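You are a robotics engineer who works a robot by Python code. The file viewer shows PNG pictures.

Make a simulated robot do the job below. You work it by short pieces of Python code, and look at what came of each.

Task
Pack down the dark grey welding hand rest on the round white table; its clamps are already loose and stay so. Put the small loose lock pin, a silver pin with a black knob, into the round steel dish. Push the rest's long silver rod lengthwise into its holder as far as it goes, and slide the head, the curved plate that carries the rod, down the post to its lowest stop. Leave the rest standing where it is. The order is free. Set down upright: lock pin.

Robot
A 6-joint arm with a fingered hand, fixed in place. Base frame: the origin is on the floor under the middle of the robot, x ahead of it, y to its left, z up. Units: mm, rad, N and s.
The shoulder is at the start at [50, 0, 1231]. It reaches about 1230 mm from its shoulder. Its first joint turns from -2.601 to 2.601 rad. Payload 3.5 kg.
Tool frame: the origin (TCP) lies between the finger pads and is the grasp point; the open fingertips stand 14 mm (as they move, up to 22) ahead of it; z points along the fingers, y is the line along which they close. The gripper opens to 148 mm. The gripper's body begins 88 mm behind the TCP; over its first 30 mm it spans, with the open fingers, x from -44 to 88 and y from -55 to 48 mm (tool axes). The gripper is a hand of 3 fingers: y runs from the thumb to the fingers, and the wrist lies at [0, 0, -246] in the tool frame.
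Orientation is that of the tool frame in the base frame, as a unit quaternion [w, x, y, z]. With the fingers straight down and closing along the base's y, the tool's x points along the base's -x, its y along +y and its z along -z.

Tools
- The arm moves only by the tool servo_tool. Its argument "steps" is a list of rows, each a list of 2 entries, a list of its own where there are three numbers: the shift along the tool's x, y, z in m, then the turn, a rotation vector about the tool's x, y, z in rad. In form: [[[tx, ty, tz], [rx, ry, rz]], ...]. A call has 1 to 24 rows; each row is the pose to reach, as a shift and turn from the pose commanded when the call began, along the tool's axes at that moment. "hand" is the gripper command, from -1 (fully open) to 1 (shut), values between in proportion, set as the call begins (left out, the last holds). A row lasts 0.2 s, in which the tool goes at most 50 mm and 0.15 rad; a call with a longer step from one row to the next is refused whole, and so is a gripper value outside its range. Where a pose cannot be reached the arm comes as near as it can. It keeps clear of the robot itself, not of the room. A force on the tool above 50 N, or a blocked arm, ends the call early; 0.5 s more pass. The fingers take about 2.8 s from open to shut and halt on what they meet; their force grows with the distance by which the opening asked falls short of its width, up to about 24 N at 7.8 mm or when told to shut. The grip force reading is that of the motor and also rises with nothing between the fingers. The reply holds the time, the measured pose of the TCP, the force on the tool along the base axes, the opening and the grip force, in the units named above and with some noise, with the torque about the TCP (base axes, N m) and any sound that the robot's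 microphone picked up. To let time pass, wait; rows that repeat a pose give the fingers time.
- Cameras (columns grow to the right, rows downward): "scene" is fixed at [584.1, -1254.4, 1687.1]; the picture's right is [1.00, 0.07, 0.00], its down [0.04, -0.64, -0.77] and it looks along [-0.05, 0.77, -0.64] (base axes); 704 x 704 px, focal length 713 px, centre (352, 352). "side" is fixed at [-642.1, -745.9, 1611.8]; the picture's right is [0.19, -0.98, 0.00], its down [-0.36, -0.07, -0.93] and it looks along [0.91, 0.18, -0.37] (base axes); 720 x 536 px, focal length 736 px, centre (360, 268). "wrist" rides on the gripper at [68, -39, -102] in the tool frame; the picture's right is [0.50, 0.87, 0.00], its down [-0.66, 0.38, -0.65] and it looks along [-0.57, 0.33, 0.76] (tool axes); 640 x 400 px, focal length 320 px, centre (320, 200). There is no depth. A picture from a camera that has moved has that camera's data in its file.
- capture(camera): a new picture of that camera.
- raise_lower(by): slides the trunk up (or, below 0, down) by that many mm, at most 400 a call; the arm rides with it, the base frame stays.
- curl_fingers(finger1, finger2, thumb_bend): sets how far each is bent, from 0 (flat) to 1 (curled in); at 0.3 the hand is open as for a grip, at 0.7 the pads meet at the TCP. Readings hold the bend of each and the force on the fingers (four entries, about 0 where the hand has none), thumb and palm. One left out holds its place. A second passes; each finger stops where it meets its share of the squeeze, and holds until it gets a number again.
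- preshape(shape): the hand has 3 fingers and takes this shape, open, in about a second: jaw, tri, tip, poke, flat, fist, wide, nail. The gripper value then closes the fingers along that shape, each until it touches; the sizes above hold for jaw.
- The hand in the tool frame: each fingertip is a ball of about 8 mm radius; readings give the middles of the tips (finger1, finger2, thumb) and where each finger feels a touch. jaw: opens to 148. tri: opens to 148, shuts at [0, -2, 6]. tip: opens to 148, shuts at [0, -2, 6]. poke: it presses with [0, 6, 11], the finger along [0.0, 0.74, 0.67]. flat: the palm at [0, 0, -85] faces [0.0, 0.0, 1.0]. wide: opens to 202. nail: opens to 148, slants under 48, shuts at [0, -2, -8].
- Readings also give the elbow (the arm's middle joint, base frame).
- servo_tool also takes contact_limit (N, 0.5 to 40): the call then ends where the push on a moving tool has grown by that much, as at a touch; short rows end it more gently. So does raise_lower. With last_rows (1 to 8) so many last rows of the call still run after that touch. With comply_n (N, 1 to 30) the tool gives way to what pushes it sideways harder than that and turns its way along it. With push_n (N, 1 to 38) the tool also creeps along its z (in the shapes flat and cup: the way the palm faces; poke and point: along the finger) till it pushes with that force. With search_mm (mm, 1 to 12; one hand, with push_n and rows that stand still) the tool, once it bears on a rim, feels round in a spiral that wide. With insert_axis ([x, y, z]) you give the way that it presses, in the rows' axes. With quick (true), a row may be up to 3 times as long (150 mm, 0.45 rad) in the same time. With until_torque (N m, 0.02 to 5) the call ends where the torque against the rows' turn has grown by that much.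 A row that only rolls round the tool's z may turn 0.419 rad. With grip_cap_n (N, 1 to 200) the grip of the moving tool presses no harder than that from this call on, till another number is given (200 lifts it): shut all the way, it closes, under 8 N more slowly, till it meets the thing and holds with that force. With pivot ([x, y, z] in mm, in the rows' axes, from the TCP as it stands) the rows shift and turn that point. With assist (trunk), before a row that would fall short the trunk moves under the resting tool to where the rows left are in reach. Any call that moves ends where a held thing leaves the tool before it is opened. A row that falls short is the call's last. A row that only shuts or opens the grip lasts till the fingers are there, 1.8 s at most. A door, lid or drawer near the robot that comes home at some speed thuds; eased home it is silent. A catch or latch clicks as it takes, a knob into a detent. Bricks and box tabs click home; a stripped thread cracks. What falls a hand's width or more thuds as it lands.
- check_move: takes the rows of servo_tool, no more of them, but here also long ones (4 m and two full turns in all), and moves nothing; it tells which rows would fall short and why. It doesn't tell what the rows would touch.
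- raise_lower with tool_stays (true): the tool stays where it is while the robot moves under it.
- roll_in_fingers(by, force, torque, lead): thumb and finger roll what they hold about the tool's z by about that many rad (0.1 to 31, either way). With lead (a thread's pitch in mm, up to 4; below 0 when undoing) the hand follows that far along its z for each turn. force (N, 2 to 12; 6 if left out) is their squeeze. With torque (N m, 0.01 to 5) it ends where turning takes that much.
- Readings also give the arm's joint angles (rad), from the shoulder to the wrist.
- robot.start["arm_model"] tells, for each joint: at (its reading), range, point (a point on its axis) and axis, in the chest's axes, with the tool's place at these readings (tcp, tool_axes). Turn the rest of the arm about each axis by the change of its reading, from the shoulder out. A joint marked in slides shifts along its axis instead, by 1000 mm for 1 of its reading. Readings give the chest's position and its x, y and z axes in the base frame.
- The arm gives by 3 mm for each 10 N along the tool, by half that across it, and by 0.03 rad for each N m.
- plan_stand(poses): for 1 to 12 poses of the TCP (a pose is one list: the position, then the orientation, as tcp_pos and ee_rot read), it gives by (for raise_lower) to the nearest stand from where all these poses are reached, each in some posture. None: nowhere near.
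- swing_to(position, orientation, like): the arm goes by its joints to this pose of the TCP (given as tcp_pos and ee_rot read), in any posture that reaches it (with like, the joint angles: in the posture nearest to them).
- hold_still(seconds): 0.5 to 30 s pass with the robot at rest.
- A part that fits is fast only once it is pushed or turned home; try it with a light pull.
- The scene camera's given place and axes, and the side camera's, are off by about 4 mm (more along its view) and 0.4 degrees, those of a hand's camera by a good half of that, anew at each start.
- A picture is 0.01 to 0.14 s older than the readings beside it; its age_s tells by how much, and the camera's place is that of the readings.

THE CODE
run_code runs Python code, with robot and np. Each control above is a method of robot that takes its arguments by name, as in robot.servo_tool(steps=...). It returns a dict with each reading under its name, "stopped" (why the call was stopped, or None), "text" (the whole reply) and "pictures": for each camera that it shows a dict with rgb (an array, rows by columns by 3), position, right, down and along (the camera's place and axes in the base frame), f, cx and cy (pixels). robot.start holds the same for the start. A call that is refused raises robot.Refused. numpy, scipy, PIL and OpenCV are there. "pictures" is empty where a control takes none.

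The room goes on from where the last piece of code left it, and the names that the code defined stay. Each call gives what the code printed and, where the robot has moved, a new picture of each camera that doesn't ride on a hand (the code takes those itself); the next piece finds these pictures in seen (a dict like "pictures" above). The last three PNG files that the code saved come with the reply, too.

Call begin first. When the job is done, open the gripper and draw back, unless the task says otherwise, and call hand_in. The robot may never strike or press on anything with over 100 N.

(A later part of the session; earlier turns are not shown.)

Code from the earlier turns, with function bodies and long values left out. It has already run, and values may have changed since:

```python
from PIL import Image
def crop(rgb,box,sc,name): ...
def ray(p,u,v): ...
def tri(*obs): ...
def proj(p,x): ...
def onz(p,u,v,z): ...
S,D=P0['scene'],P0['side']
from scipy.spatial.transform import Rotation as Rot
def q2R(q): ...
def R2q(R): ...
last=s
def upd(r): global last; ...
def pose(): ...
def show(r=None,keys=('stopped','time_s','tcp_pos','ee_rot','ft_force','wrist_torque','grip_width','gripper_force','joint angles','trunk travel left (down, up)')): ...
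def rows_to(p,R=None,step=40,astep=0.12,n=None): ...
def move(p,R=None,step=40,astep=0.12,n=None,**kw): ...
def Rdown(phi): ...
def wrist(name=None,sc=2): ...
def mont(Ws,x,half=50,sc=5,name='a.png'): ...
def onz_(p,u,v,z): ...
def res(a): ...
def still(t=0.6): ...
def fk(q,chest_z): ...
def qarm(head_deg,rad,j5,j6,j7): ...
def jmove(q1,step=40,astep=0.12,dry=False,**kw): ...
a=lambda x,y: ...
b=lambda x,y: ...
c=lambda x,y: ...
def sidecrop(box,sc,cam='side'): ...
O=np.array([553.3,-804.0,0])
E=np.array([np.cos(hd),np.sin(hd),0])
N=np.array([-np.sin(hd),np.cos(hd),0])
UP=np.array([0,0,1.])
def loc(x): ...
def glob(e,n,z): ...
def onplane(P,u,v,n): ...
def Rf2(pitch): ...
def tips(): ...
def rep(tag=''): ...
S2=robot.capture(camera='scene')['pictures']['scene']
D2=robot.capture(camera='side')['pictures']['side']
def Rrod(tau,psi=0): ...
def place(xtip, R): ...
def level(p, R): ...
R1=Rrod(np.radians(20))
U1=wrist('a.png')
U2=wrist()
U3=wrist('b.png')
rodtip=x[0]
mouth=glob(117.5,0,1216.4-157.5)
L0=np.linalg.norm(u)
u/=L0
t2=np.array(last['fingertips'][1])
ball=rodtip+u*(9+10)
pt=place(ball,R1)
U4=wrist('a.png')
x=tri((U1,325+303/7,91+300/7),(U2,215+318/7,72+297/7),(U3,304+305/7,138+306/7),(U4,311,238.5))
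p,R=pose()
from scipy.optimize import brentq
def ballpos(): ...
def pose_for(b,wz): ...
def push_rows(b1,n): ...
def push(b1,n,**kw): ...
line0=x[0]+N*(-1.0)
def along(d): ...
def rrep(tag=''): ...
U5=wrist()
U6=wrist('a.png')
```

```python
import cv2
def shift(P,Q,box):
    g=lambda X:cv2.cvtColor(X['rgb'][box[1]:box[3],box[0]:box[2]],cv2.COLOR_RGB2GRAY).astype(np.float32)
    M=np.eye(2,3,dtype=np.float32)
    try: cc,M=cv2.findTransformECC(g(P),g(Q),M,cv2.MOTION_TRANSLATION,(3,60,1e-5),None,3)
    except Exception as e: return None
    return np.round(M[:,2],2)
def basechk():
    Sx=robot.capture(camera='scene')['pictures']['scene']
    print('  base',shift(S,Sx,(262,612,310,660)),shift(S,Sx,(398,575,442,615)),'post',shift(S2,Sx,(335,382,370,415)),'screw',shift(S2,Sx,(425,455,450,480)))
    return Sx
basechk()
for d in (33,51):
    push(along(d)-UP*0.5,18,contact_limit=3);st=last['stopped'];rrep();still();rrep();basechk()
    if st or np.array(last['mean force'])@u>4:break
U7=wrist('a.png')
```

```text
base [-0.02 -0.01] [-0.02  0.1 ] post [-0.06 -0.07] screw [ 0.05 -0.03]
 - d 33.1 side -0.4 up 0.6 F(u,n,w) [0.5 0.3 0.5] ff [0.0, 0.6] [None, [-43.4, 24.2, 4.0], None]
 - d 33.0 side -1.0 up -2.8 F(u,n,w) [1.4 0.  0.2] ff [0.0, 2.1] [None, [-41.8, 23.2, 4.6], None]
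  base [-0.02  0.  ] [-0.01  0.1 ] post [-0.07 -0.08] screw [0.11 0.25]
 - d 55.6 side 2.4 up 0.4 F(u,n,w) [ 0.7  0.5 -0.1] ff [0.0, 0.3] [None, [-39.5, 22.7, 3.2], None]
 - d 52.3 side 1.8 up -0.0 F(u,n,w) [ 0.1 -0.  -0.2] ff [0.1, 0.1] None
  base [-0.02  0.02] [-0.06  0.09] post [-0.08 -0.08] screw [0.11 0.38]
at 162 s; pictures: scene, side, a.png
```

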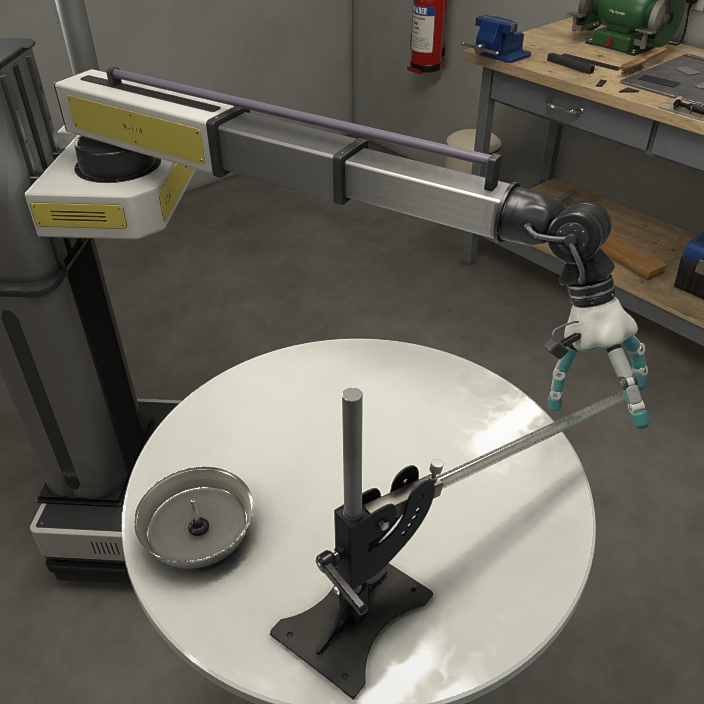

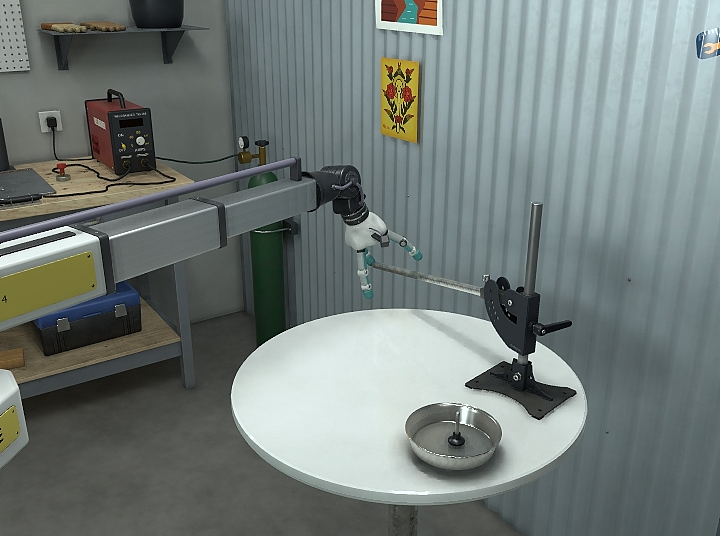

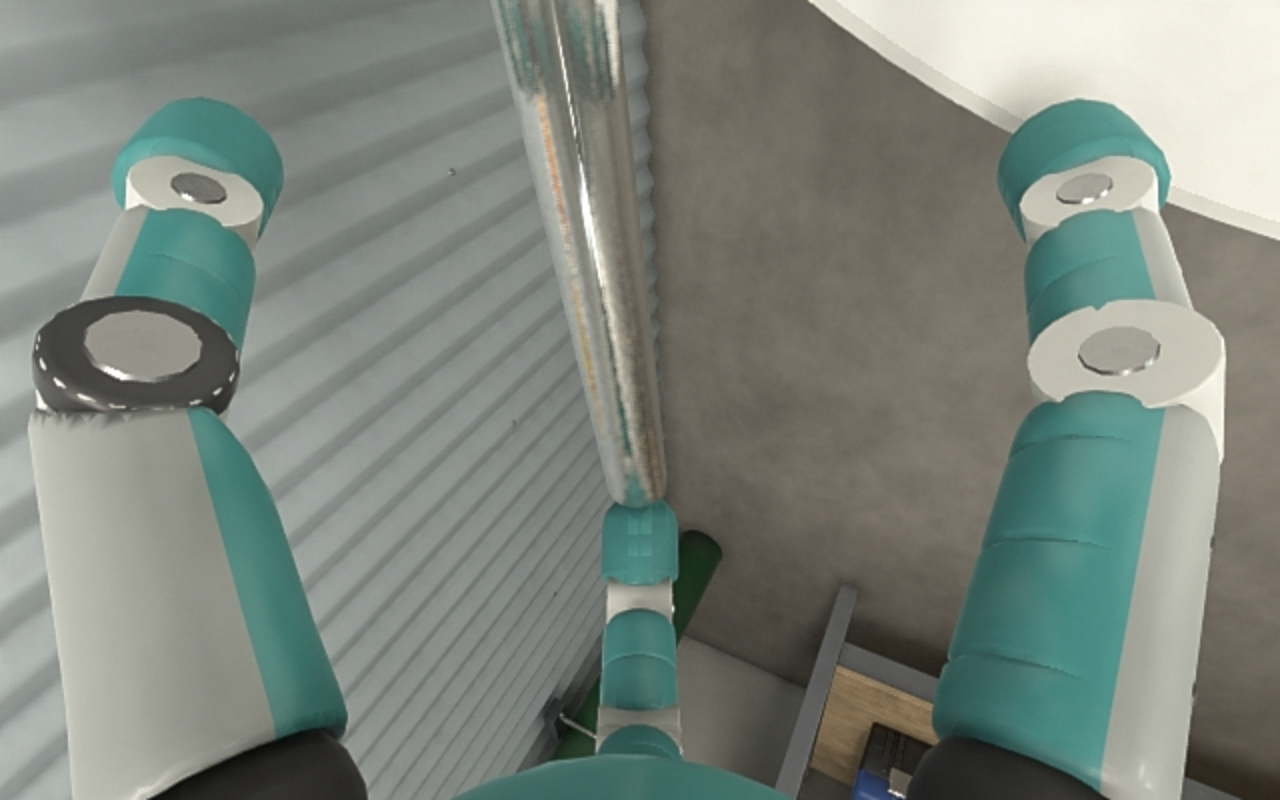

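```python
print(tips(),last['bend'],last['fingertips'])
for d in (66,80):
    push(along(d),15,contact_limit=3);st=last['stopped'];rrep();still();rrep();basechk();print(tips(),last['bend'])
    if st or np.array(last['mean force'])@u>4:break
U8=wrist('a.png')
Image.fromarray(sidecrop((330,440,470,560),7,'scene')).save('b.png')
```

```text
[array([428.2,  65.4, 953.9]), array([524.8,   3.1, 986.8]), array([ 428.5,  -60.9, 1019.2])] [0.3, 0.44, 0.31] [[70.9, 40.8, 6.1], [-47.9, 27.8, 6.0], [-0.1, -82.4, 6.1]]
 stop d 61.3 side 0.9 up -2.4 F(u,n,w) [3.9 1.1 0.6] ff [0.0, 4.0] [None, [-41.6, 24.9, 7.1], None]
 - d 62.5 side -1.6 up 3.3 F(u,n,w) [ 2.7  0.2 -0.2] ff [0.1, 1.1] [None, [-43.7, 24.6, 7.4], None]
  base [-0.01  0.02] [-0.05  0.11] post [-0.09 -0.07] screw [0.12 0.7 ]
[array([417.2,  63.7, 955. ]), array([ 5.153e+02, -3.000e-01,  9.919e+02]), array([ 417. ,  -61.1, 1023.3])] [0.3, 0.44, 0.32]
at 167 s; pictures: scene, side, a.png, b.png
```

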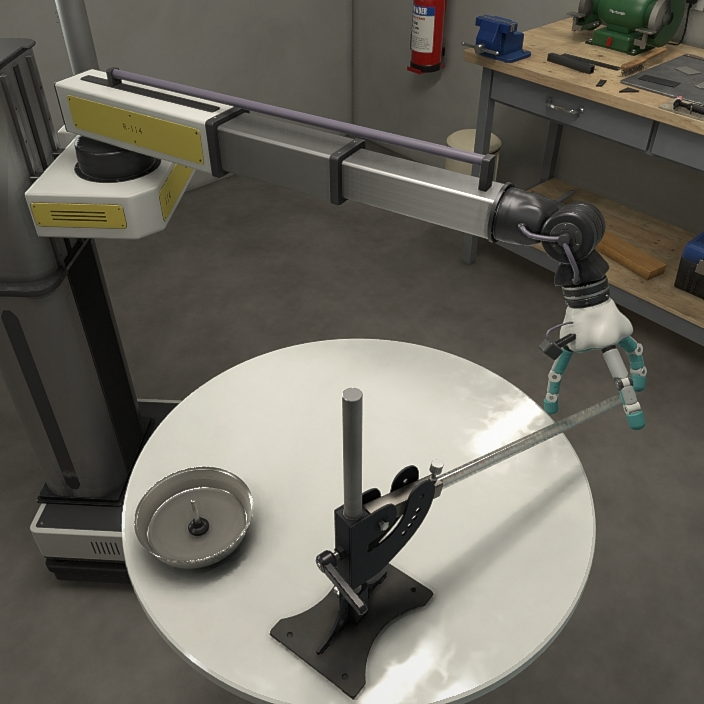

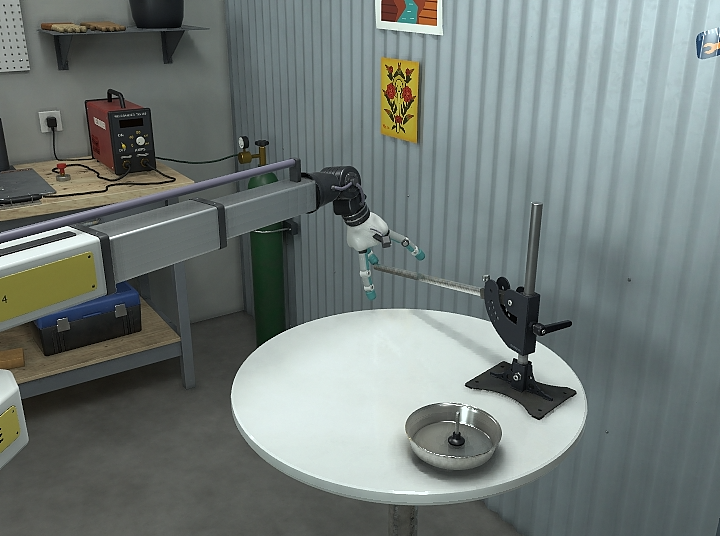

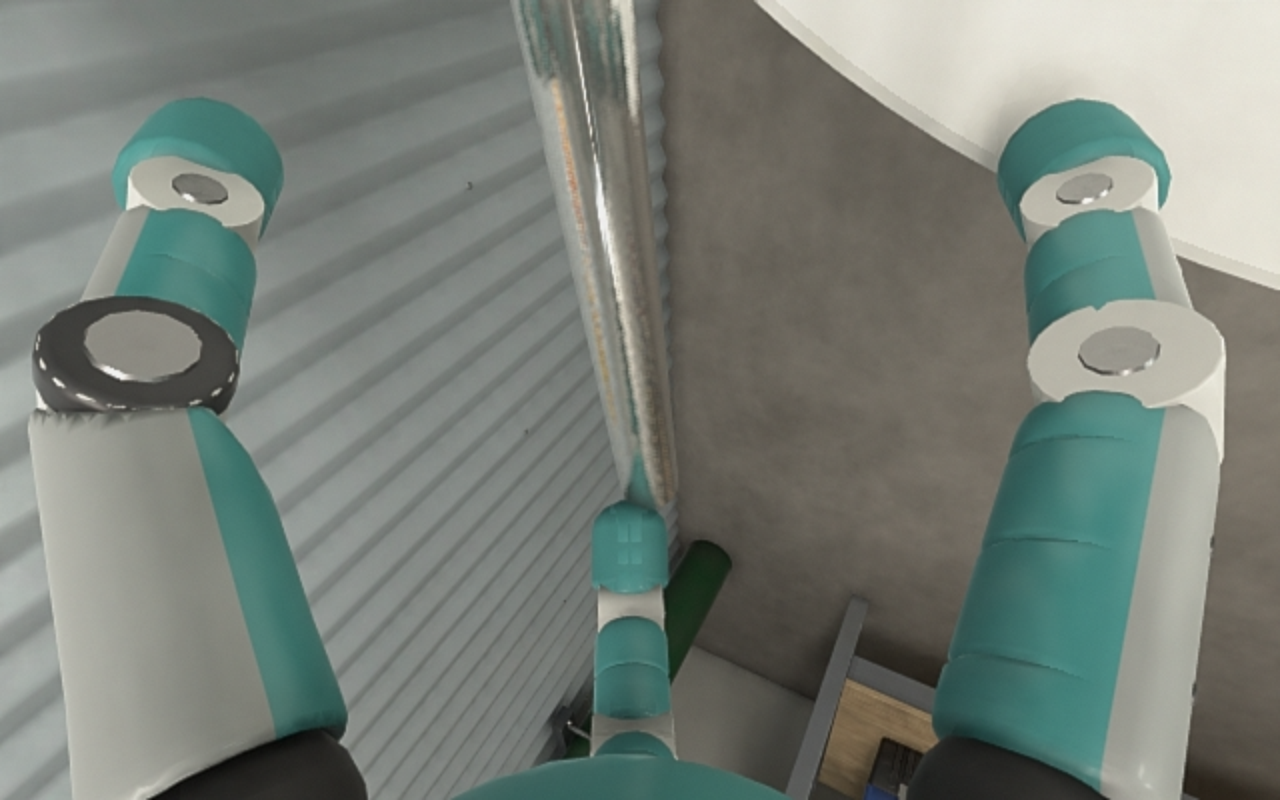

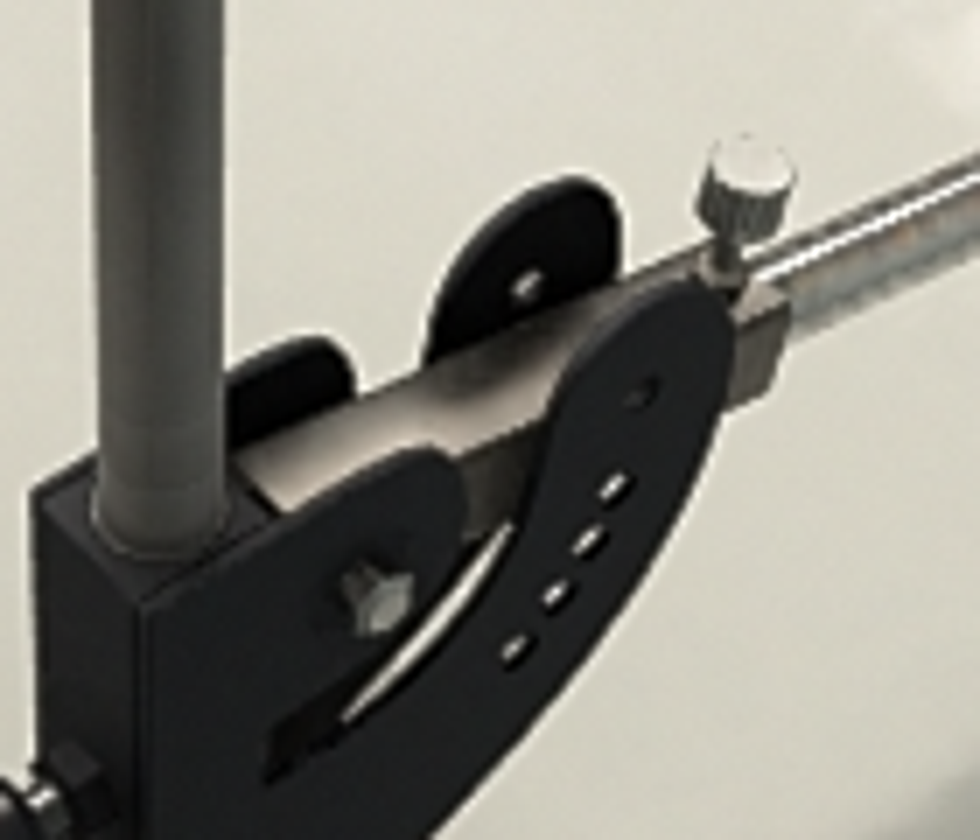

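```python
p,R=pose();eh=E*16
move(p+eh,R,n=6);still();rrep();basechk();print(last['bend'],last['fingertips'])
X1=wrist('a.png');Sx=robot.capture(camera='scene')['pictures']['scene'];Dx=robot.capture(camera='side')['pictures']['side']
p,R=pose()
move(p+N*22+E*5,R,n=4);X2=wrist()
move(p-N*18+E*5,R,n=4);X3=wrist()
move(p,R,n=4);X4=wrist();rrep()
mont([X1,X2,X3,X4],line0-u*60,half=40,sc=6,name='b.png')
```

```text
- d 48.7 side -0.6 up 2.6 F(u,n,w) [0.2 0.1 0.1] ff [0.0, 0.1] None
  base [-0.01  0.01] [-0.07  0.04] post [-0.09 -0.09] screw [0.22 1.54]
[0.3, 0.45, 0.32] [[70.9, 40.8, 6.1], [-46.9, 26.7, 6.4], [-0.1, -82.4, 6.1]]
 - d 48.3 side -2.3 up 3.9 F(u,n,w) [ 0.6 -0.   0.2] ff [0.0, 0.1] None
[(277, 186), (236, 163), (311, 196), (277, 187)]
at 173 s; pictures: scene, side, a.png, b.png
```

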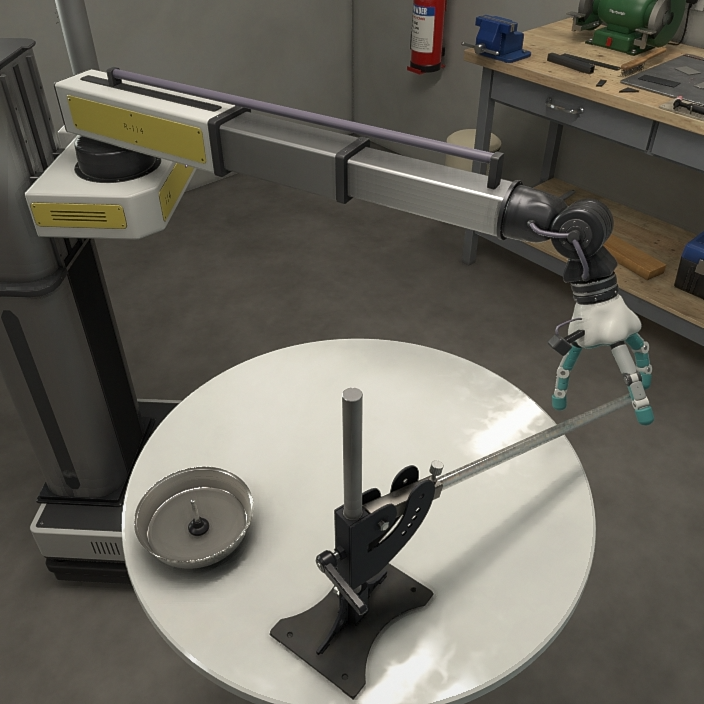

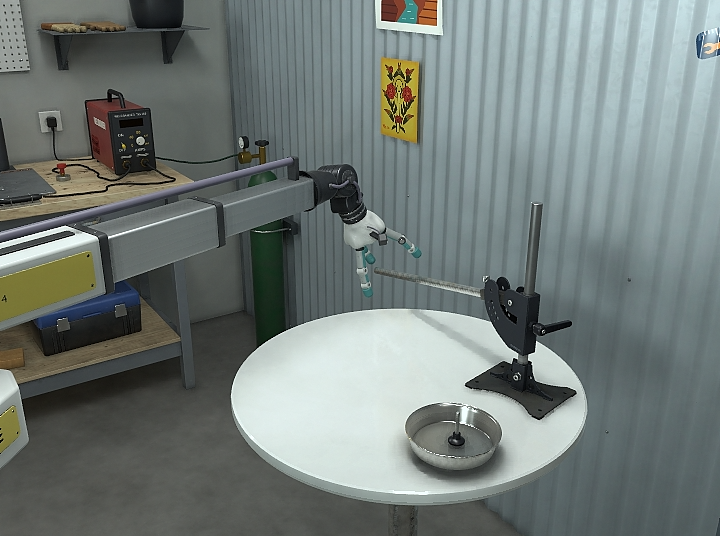

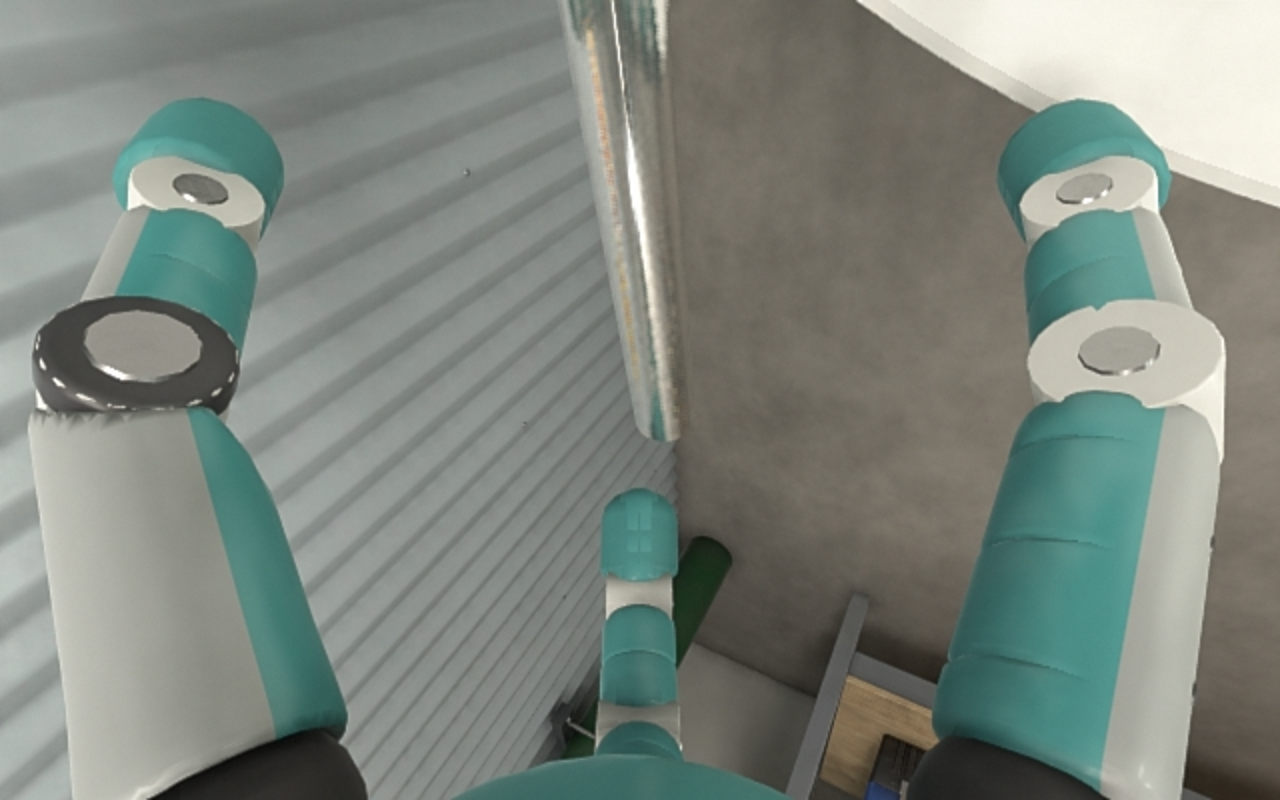

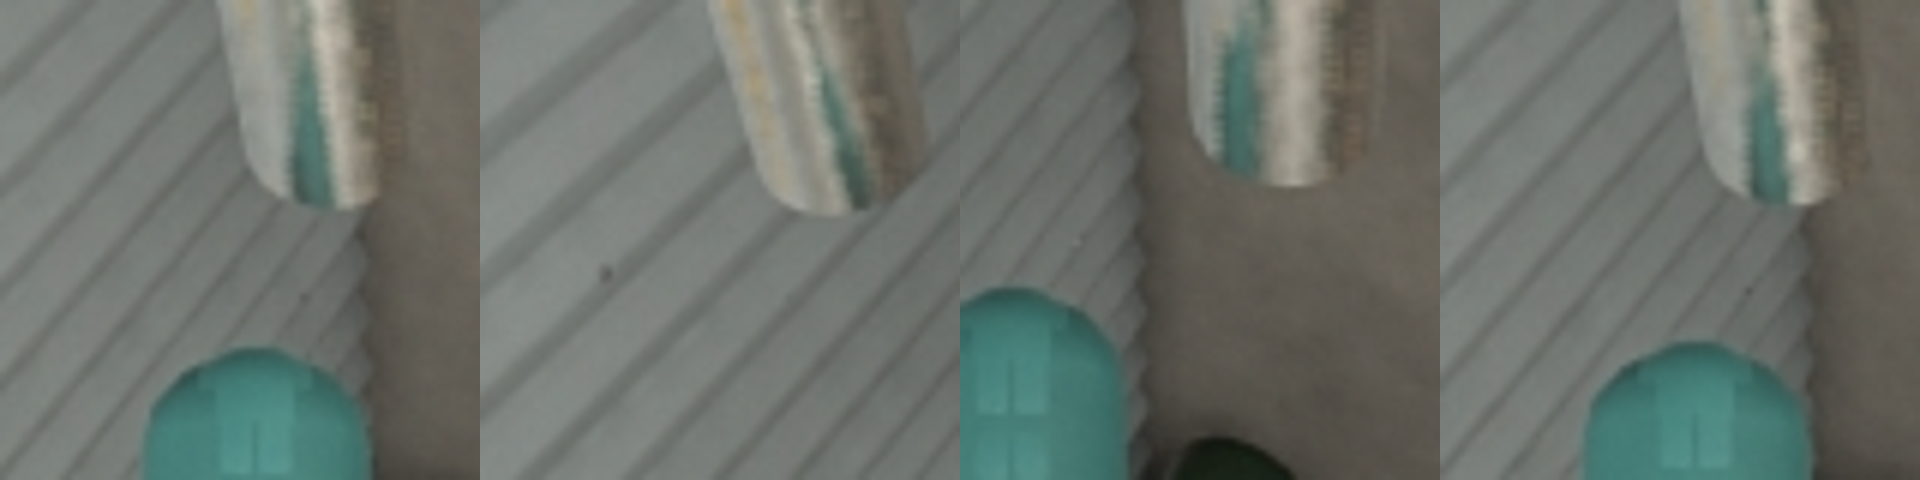

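```python
basechk();still(4);basechk();X5=wrist()
print(shift(X4,X5,(300,180,360,232)))
x=tri((X1,277+325/6,186+160/6),(X2,236+(845-480)/6,163+163/6),(X3,311+(1284-960)/6,196+135/6),(X4,277+(1787-1440)/6,187+155/6));print(x,loc(x[0]))
Sx=robot.capture(camera='scene')['pictures']['scene'];Dx=robot.capture(camera='side')['pictures']['side']
crop(Dx['rgb'],(350,240,410,300),12,'a.png');print(proj(Dx,x[0]),proj(D2,line0+N))
piv=glob(26.1,0,1233.4-157.5)
print('len from pivot before/after',np.linalg.norm(line0+N-piv),np.linalg.norm(x[0]-piv))
for q in (line0+N,x[0]): v=q-piv;print(np.degrees(np.arcsin(v[2]/np.linalg.norm(v))),np.degrees(np.arctan2(v[1],v[0])))
```

```text
base [-0.01  0.01] [-0.08  0.05] post [-0.09 -0.07] screw [0.22 1.54]
  base [-0.02  0.01] [-0.08  0.03] post [-0.07 -0.06] screw [0.22 1.55]
[-0.01 -0.02]
(array([ 940.9, -466.6,  971.1]), [1.3, 0.8, 0.3, 0.8]) [5.139e+02 4.000e-01 9.711e+02]
[373.6 271.6] [361.5 261.5]
len from pivot before/after 549.8927402898069 498.91106127938895
-10.1388553222947 41.245672013736986
-12.125720707285613 41.041174408309466
at 177 s; pictures: scene, side, a.png
```

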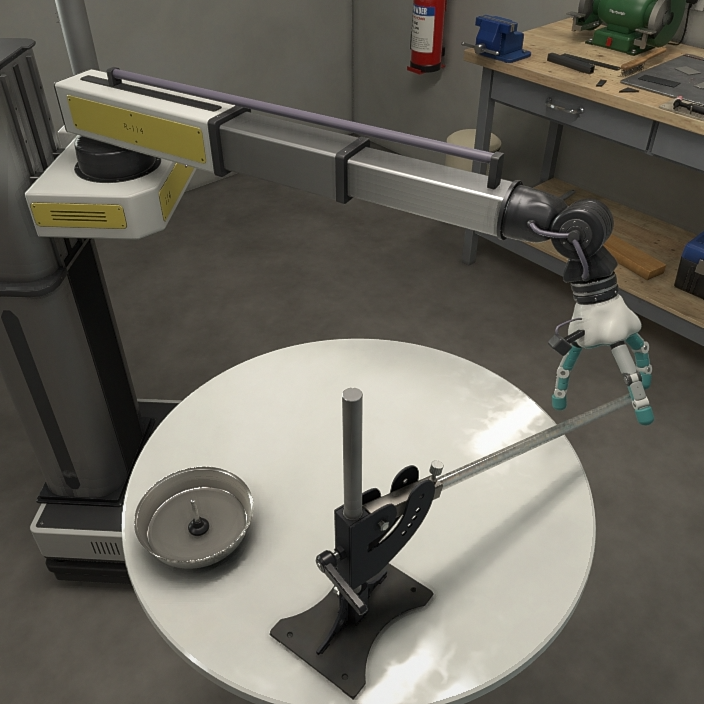

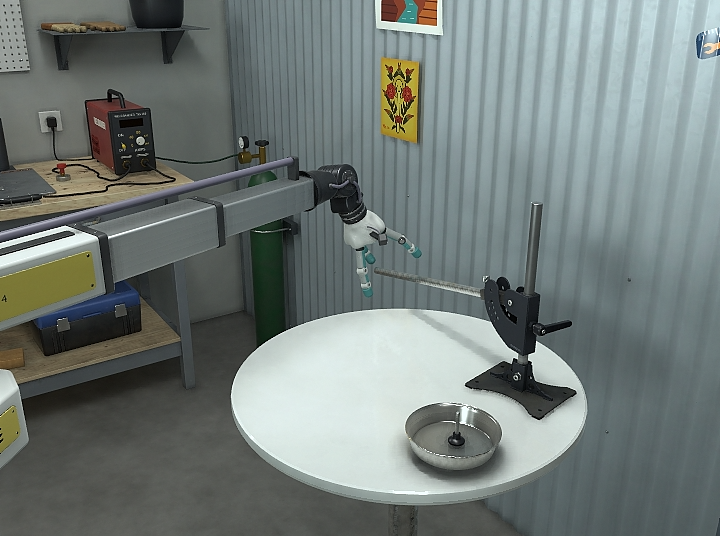

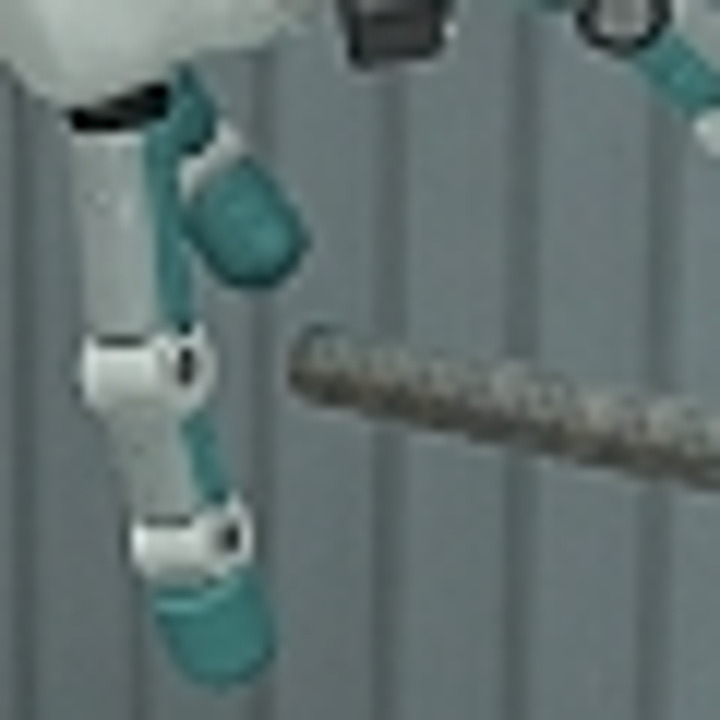

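```python
x=tri((X1,277+325/6,186+160/6),(X2,236+(845-480)/6,163+163/6),(X3,311+(1284-960)/6,196+135/6),(X4,277+(1787-1440)/6,187+155/6),(Dx,376.7-2.1,270.4+0.9));print(x,loc(x[0]))
end=x[0];u=(end-piv);print(np.linalg.norm(u));u/=np.linalg.norm(u)
R2=Rot.from_rotvec(N*np.radians(13)).as_matrix()@Rrod(np.radians(16));print(loc(O+R2@np.array([-866,500,0])))
p,R=pose();move(p+E*18,R,n=3);print(tips())
upd(robot.raise_lower(by=25));print(tips())
tgt=place(end+u*30,R2);pl=level(tgt,R2);print(tgt,pl)
print(robot.check_move(steps=rows_to(pl,R2,step=10,astep=0.04))['text'])
move(pl,R2,step=10,astep=0.04);print(tips());Y1=wrist()
upd(robot.raise_lower(by=tgt[2]-last['tcp_pos'][2],contact_limit=2));still();print(tips(),loc(end+u*30));Y2=wrist('a.png')
mont([Y1,Y2],end,half=50,sc=6,name='b.png');print(proj(Y1,end),proj(Y2,end))
Image.fromarray(sidecrop((330,220,430,320),8)).save('c.png')
```

```text
(array([ 939.3, -467.5,  972.7]), [1.2, 1.0, 0.1, 1.2, 1.7]) [5.121e+02 7.000e-01 9.727e+02]
496.8189127481445
[ 974.3    0.  -224.9]
[array([451.5,  62.1, 956.2]), array([ 5.465e+02, -7.000e-01,  9.895e+02]), array([ 451.4,  -62.6, 1024.5])]
[array([452.5,  63.9, 981.4]), array([ 547.4,    1.1, 1014.9]), array([ 452.3,  -60.9, 1049.7])]
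[ 921.47479545 -480.13683019  984.47417707] [ 921.47479545 -480.13683019 1005.96862502]
every row is in reach
fingertips at the last pose, as now bent (base frame): [[844.0, -461.0, 990.0], [962.0, -449.0, 988.0], [940.0, -558.0, 1028.0]]
[array([444.7,  68.7, 990.2]), array([ 5.413e+02, -1.000e-01,  9.882e+02]), array([ 452.7,  -68.1, 1028.2])]
[array([444.3,  67.6, 968.2]), array([540.9,  -1.2, 966.2]), array([ 452.2,  -69.2, 1006.2])] [5.414e+02 8.000e-01 9.665e+02]
[(280, 143), (268, 166)]
[330.5 193.7] [318.4 216.5]
at 183 s; pictures: scene, side, a.png, b.png, c.png
```

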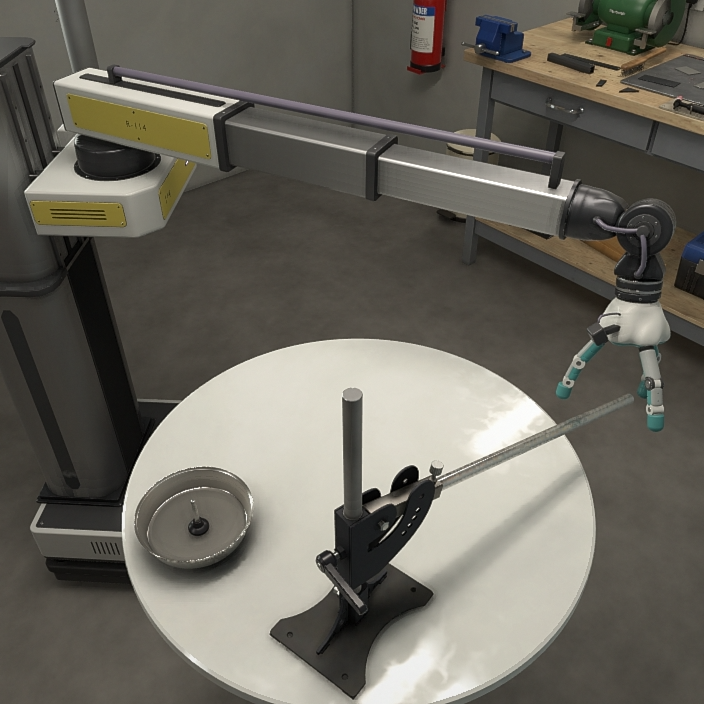

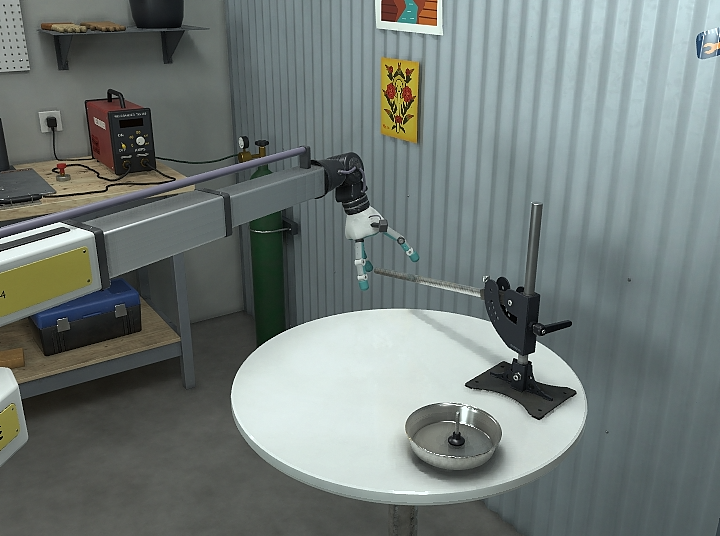

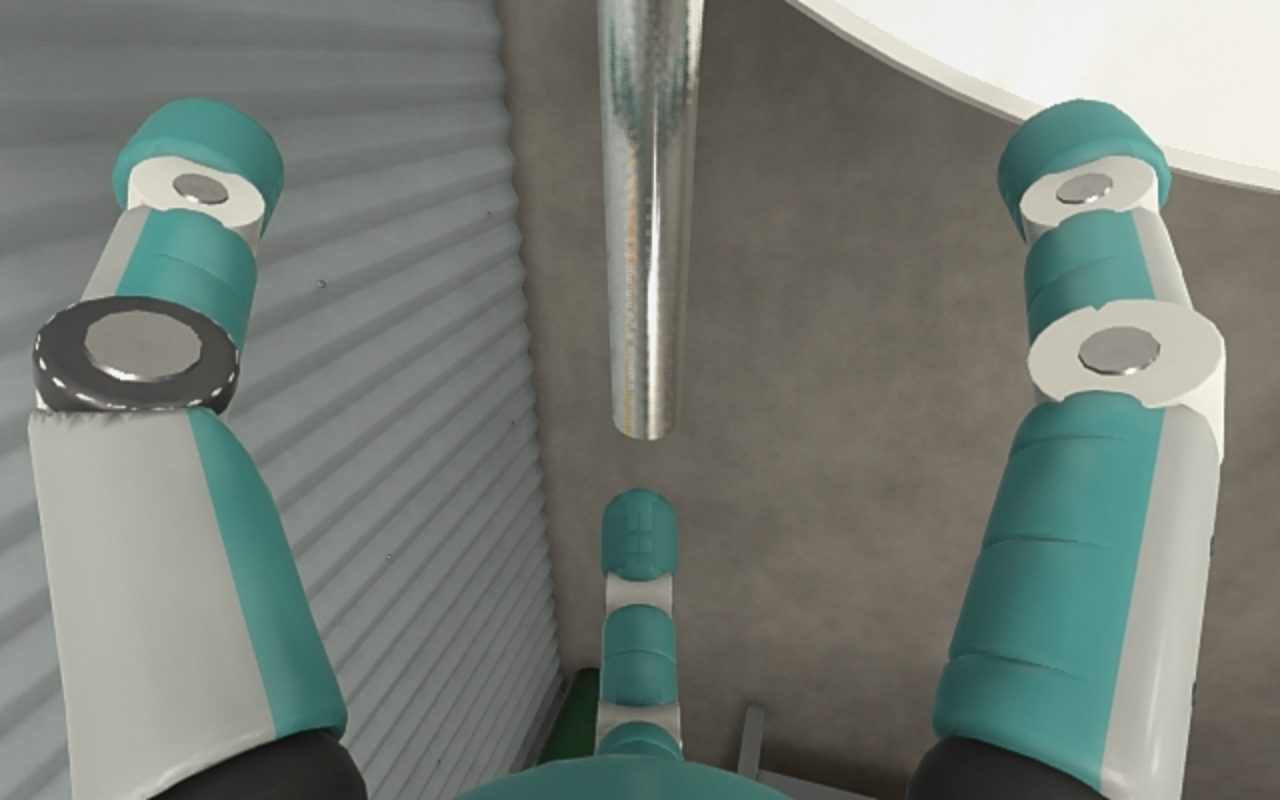

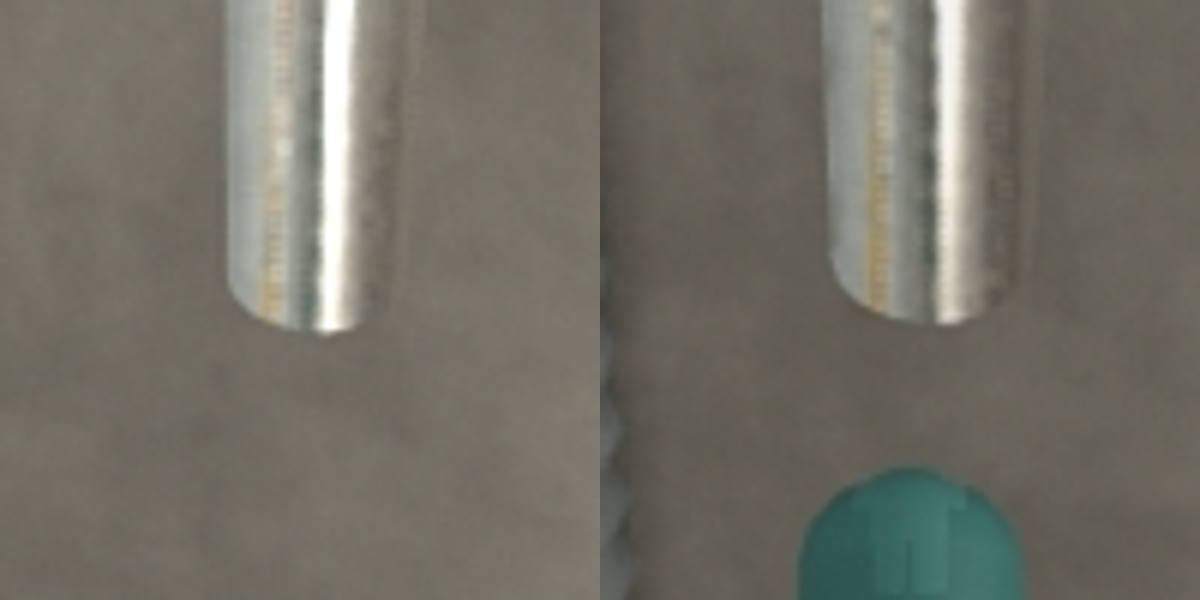

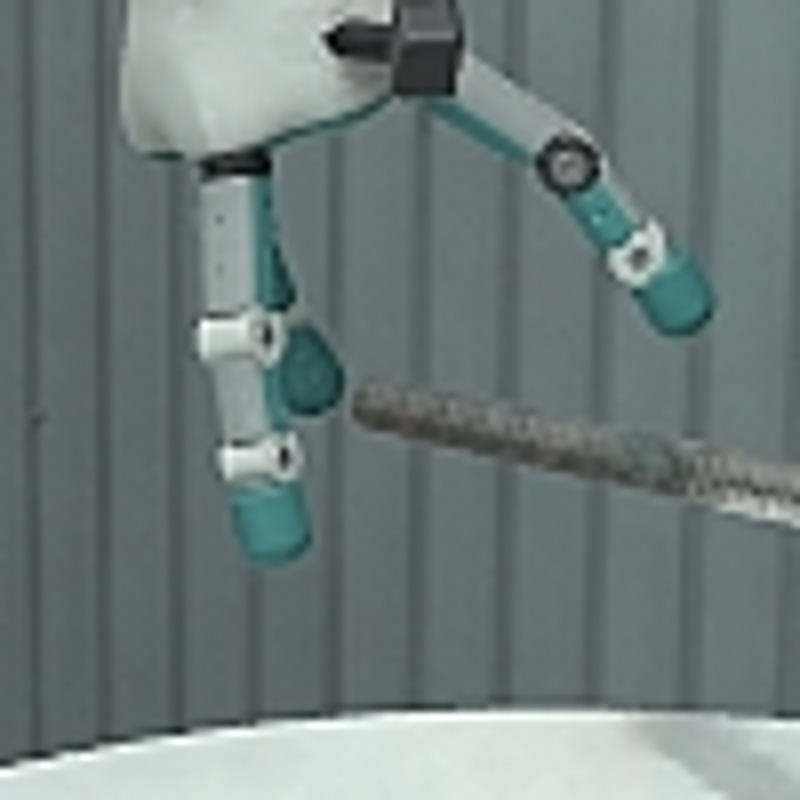

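```python
obs=[(X1,277+325/6,186+160/6),(X2,236+(845-480)/6,163+163/6),(X3,311+(1284-960)/6,196+135/6),(X4,277+(1787-1440)/6,187+155/6),(Y1,332.2,190.2),(Y2,323.3,210.2)]
x=tri(*obs);print(x,loc(x[0]))
p,R=pose();b=p+R@np.array(last['fingertips'][1]);print('ball',loc(b),proj(Dx,b),'seen',(330+312/8,220+380/8), proj(Y2,b))
off=np.array([330+312/8,220+380/8])-proj(Dx,b)
x2=tri((Y1,332.2,190.2),(Y2,323.3,210.2),(Dx,376.7-off[0],270.4-off[1]));print(x2,loc(x2[0]),np.linalg.norm(x2[0]-piv))
for q in (x[0],x2[0]): print(R.T@(q-p))
```

```text
(array([ 934.2, -468.7,  977. ]), [1.4, 1.5, 1.0, 0.8, 0.8, 1.6]) [507.4   3.2 977. ]
ball [540.9  -1.2 966.2] [368.3 269.7] seen (369.0, 267.5) [315.3 256.7]
(array([ 937.4, -469.6,  970.5]), [1.7, 2.0, 3.3]) [5.093e+02 4.000e-01 9.705e+02] 494.53275053445435
[-14.96643432  11.93026545   2.14117021]
[-18.26394764  12.63291011   8.61671624]
at 183 s; pictures: none, as the robot has not moved
```

```python
p,R=pose()
move(p-E*13+N*1.2,R,n=5,grip_cap_n=6.5);still();print(tips())
upd(robot.raise_lower(by=1.5));still();print(tips())
Ys=[wrist()];S3=basechk()
def crep(tag):
    f=np.array(last['mean force']);t=np.array(last['fingertips'][1]);print(tag,'r',round(np.hypot(t[0],t[1]),1),t,'F(u,n,w)',np.round([f@u,f@N,f@np.cross(u,N)],1),'ff',last['finger forces'][1],last.get('touch'),last['bend'])
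for bnd in (0.48,0.50,0.515,0.53,0.545):
    upd(robot.curl_fingers(finger2=bnd));still(0.8);crep(bnd);Ys.append(wrist());basechk()
    if np.array(last['mean force'])@u>4.5:break
Image.fromarray(np.hstack([W['rgb'][190:300,285:355] for W in Ys])).resize((len(Ys)*280,440),Image.BICUBIC).save('b.png')
Image.fromarray(sidecrop((330,220,430,320),8)).save('c.png')
```

```text
[array([433.2,  68.5, 969.6]), array([ 5.299e+02, -3.000e-01,  9.676e+02]), array([ 440.4,  -69.4, 1008.1])]
[array([432. ,  69.7, 970.2]), array([5.287e+02, 9.000e-01, 9.682e+02]), array([ 439.2,  -68.2, 1008.7])]
  base [-0.04  0.01] [-0.05  0.08] post [-0.07 -0.07] screw [0.21 1.54]
0.48 r 49.0 [-42.8  23.8   6.5] F(u,n,w) [0.1 0.2 0.3] ff 0.0 None [0.3, 0.48, 0.3]
  base [-0.01  0.03] [-0.06  0.09] post [-0.06 -0.07] screw [0.21 1.56]
0.5 r 45.7 [-39.2  23.4   6.1] F(u,n,w) [-0.1 -0.1  0.2] ff 0.1 None [0.3, 0.5, 0.3]
  base [-0.01  0.02] [-0.08  0.08] post [-0.07 -0.07] screw [0.2  1.54]
0.515 r 44.3 [-38.4  22.1   5.7] F(u,n,w) [0.2 0.  0.1] ff 0.0 None [0.3, 0.51, 0.3]
  base [-0.02  0.02] [-0.05  0.07] post [-0.07 -0.07] screw [0.22 1.57]
0.53 r 39.9 [-34.2  20.5   5.6] F(u,n,w) [ 0.1 -0.  -0.3] ff 0.0 None [0.3, 0.53, 0.3]
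  base [-0.01  0.01] [-0.04  0.08] post [-0.08 -0.08] screw [0.23 1.55]
0.545 r 38.2 [-33.2  18.9   5.5] F(u,n,w) [ 1.  -0.1  0.4] ff 1.3 [None, [-26.9, 14.9, 6.1], None] [0.3, 0.54, 0.3]
  base [-0.02  0.  ] [-0.04  0.08] post [-0.07 -0.07] screw [0.24 1.56]
at 195 s; pictures: scene, side, b.png, c.png
```

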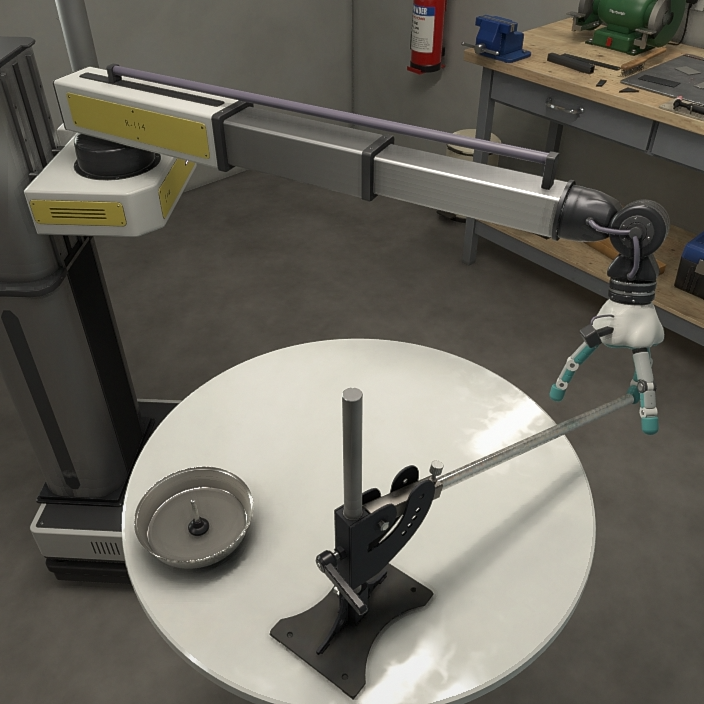

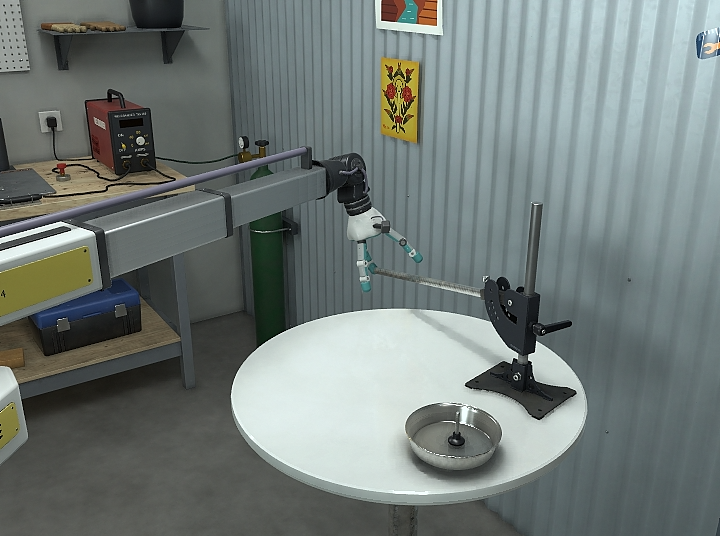

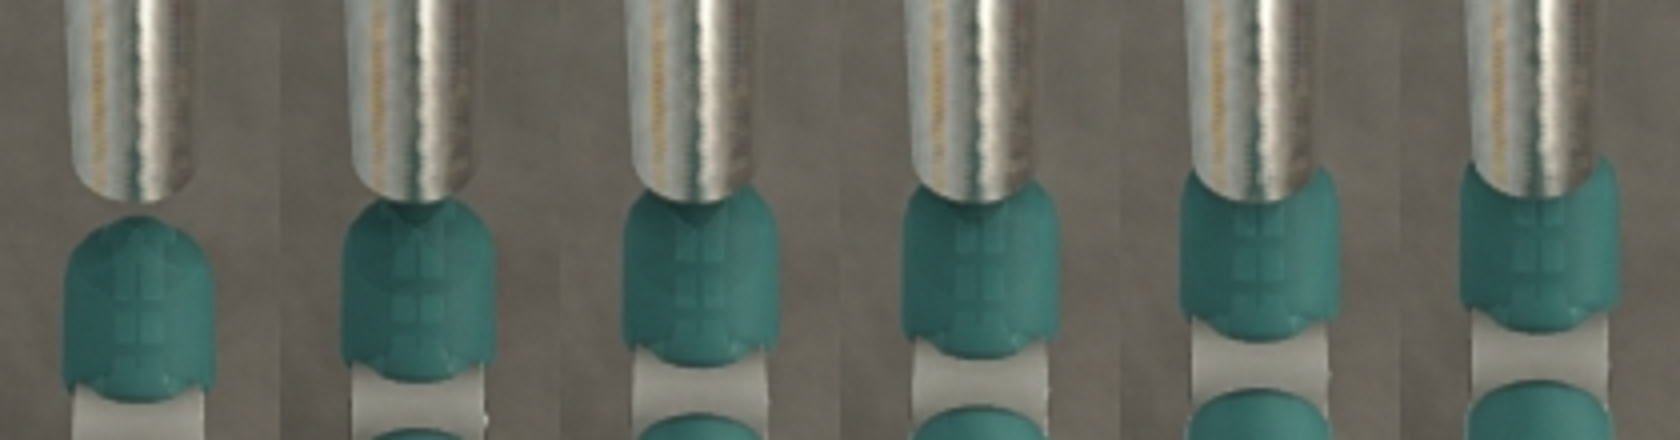

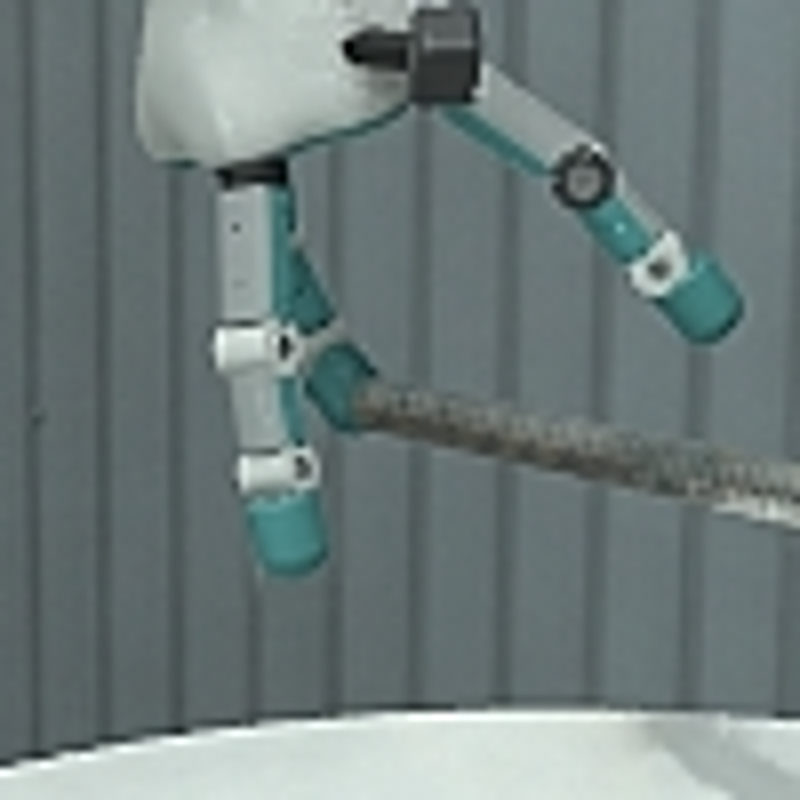

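```python
Ys=[Ys[0],Ys[-1]]
for bnd in (0.555,0.565,0.578,0.59):
    upd(robot.curl_fingers(finger2=bnd));still(1.0);crep(bnd);Ys.append(wrist());basechk();print('  tcp',loc(last['tcp_pos']),'floor shift',shift(Ys[0],Ys[-1],(380,60,480,140)))
    if np.array(last['mean force'])@u>5.5:break
Image.fromarray(np.hstack([W['rgb'][190:300,285:355] for W in Ys])).resize((len(Ys)*280,440),Image.BICUBIC).save('b.png')
Image.fromarray(sidecrop((330,220,430,320),8)).save('c.png')
```

```text
0.555 r 37.2 [-31.7  19.4   6.3] F(u,n,w) [2.6 0.1 0.3] ff 2.7 [None, [-25.6, 15.4, 6.7], None] [0.3, 0.54, 0.3]
  base [-0.03  0.  ] [-0.07  0.06] post [-0.08 -0.08] screw [0.25 1.57]
  tcp [478.8   3.  984.6] floor shift [ 1.01 -1.88]
0.565 r 35.8 [-31.2  17.5   5.5] F(u,n,w) [ 3. -0. -0.] ff 3.0 [None, [-25.8, 14.1, 6.6], None] [0.3, 0.55, 0.3]
  base [-0.02  0.  ] [-0.09  0.08] post [-0.1  -0.05] screw [0.23 1.61]
  tcp [479.    3.  984.6] floor shift [ 3.61 -0.93]
0.578 r 36.3 [-31.5  18.1   6. ] F(u,n,w) [ 3.2 -0.1 -0.5] ff 3.0 [None, [-25.4, 14.5, 5.8], None] [0.3, 0.55, 0.3]
  base [-0.02  0.03] [-0.09  0.08] post [-0.11 -0.06] screw [0.24 1.61]
  tcp [479.    3.2 984.6] floor shift [ 5.05 -0.04]
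0.59 r 36.7 [-31.3  19.2   6.1] F(u,n,w) [ 2.9 -0.1 -0.2] ff 2.9 [None, [-25.8, 15.5, 6.5], None] [0.3, 0.55, 0.3]
  base [-0.01  0.02] [-0.08  0.08] post [-0.1  -0.05] screw [0.25 1.61]
  tcp [479.    2.9 984.6] floor shift [ 2.11 -1.56]
at 203 s; pictures: scene, side, b.png, c.png
```

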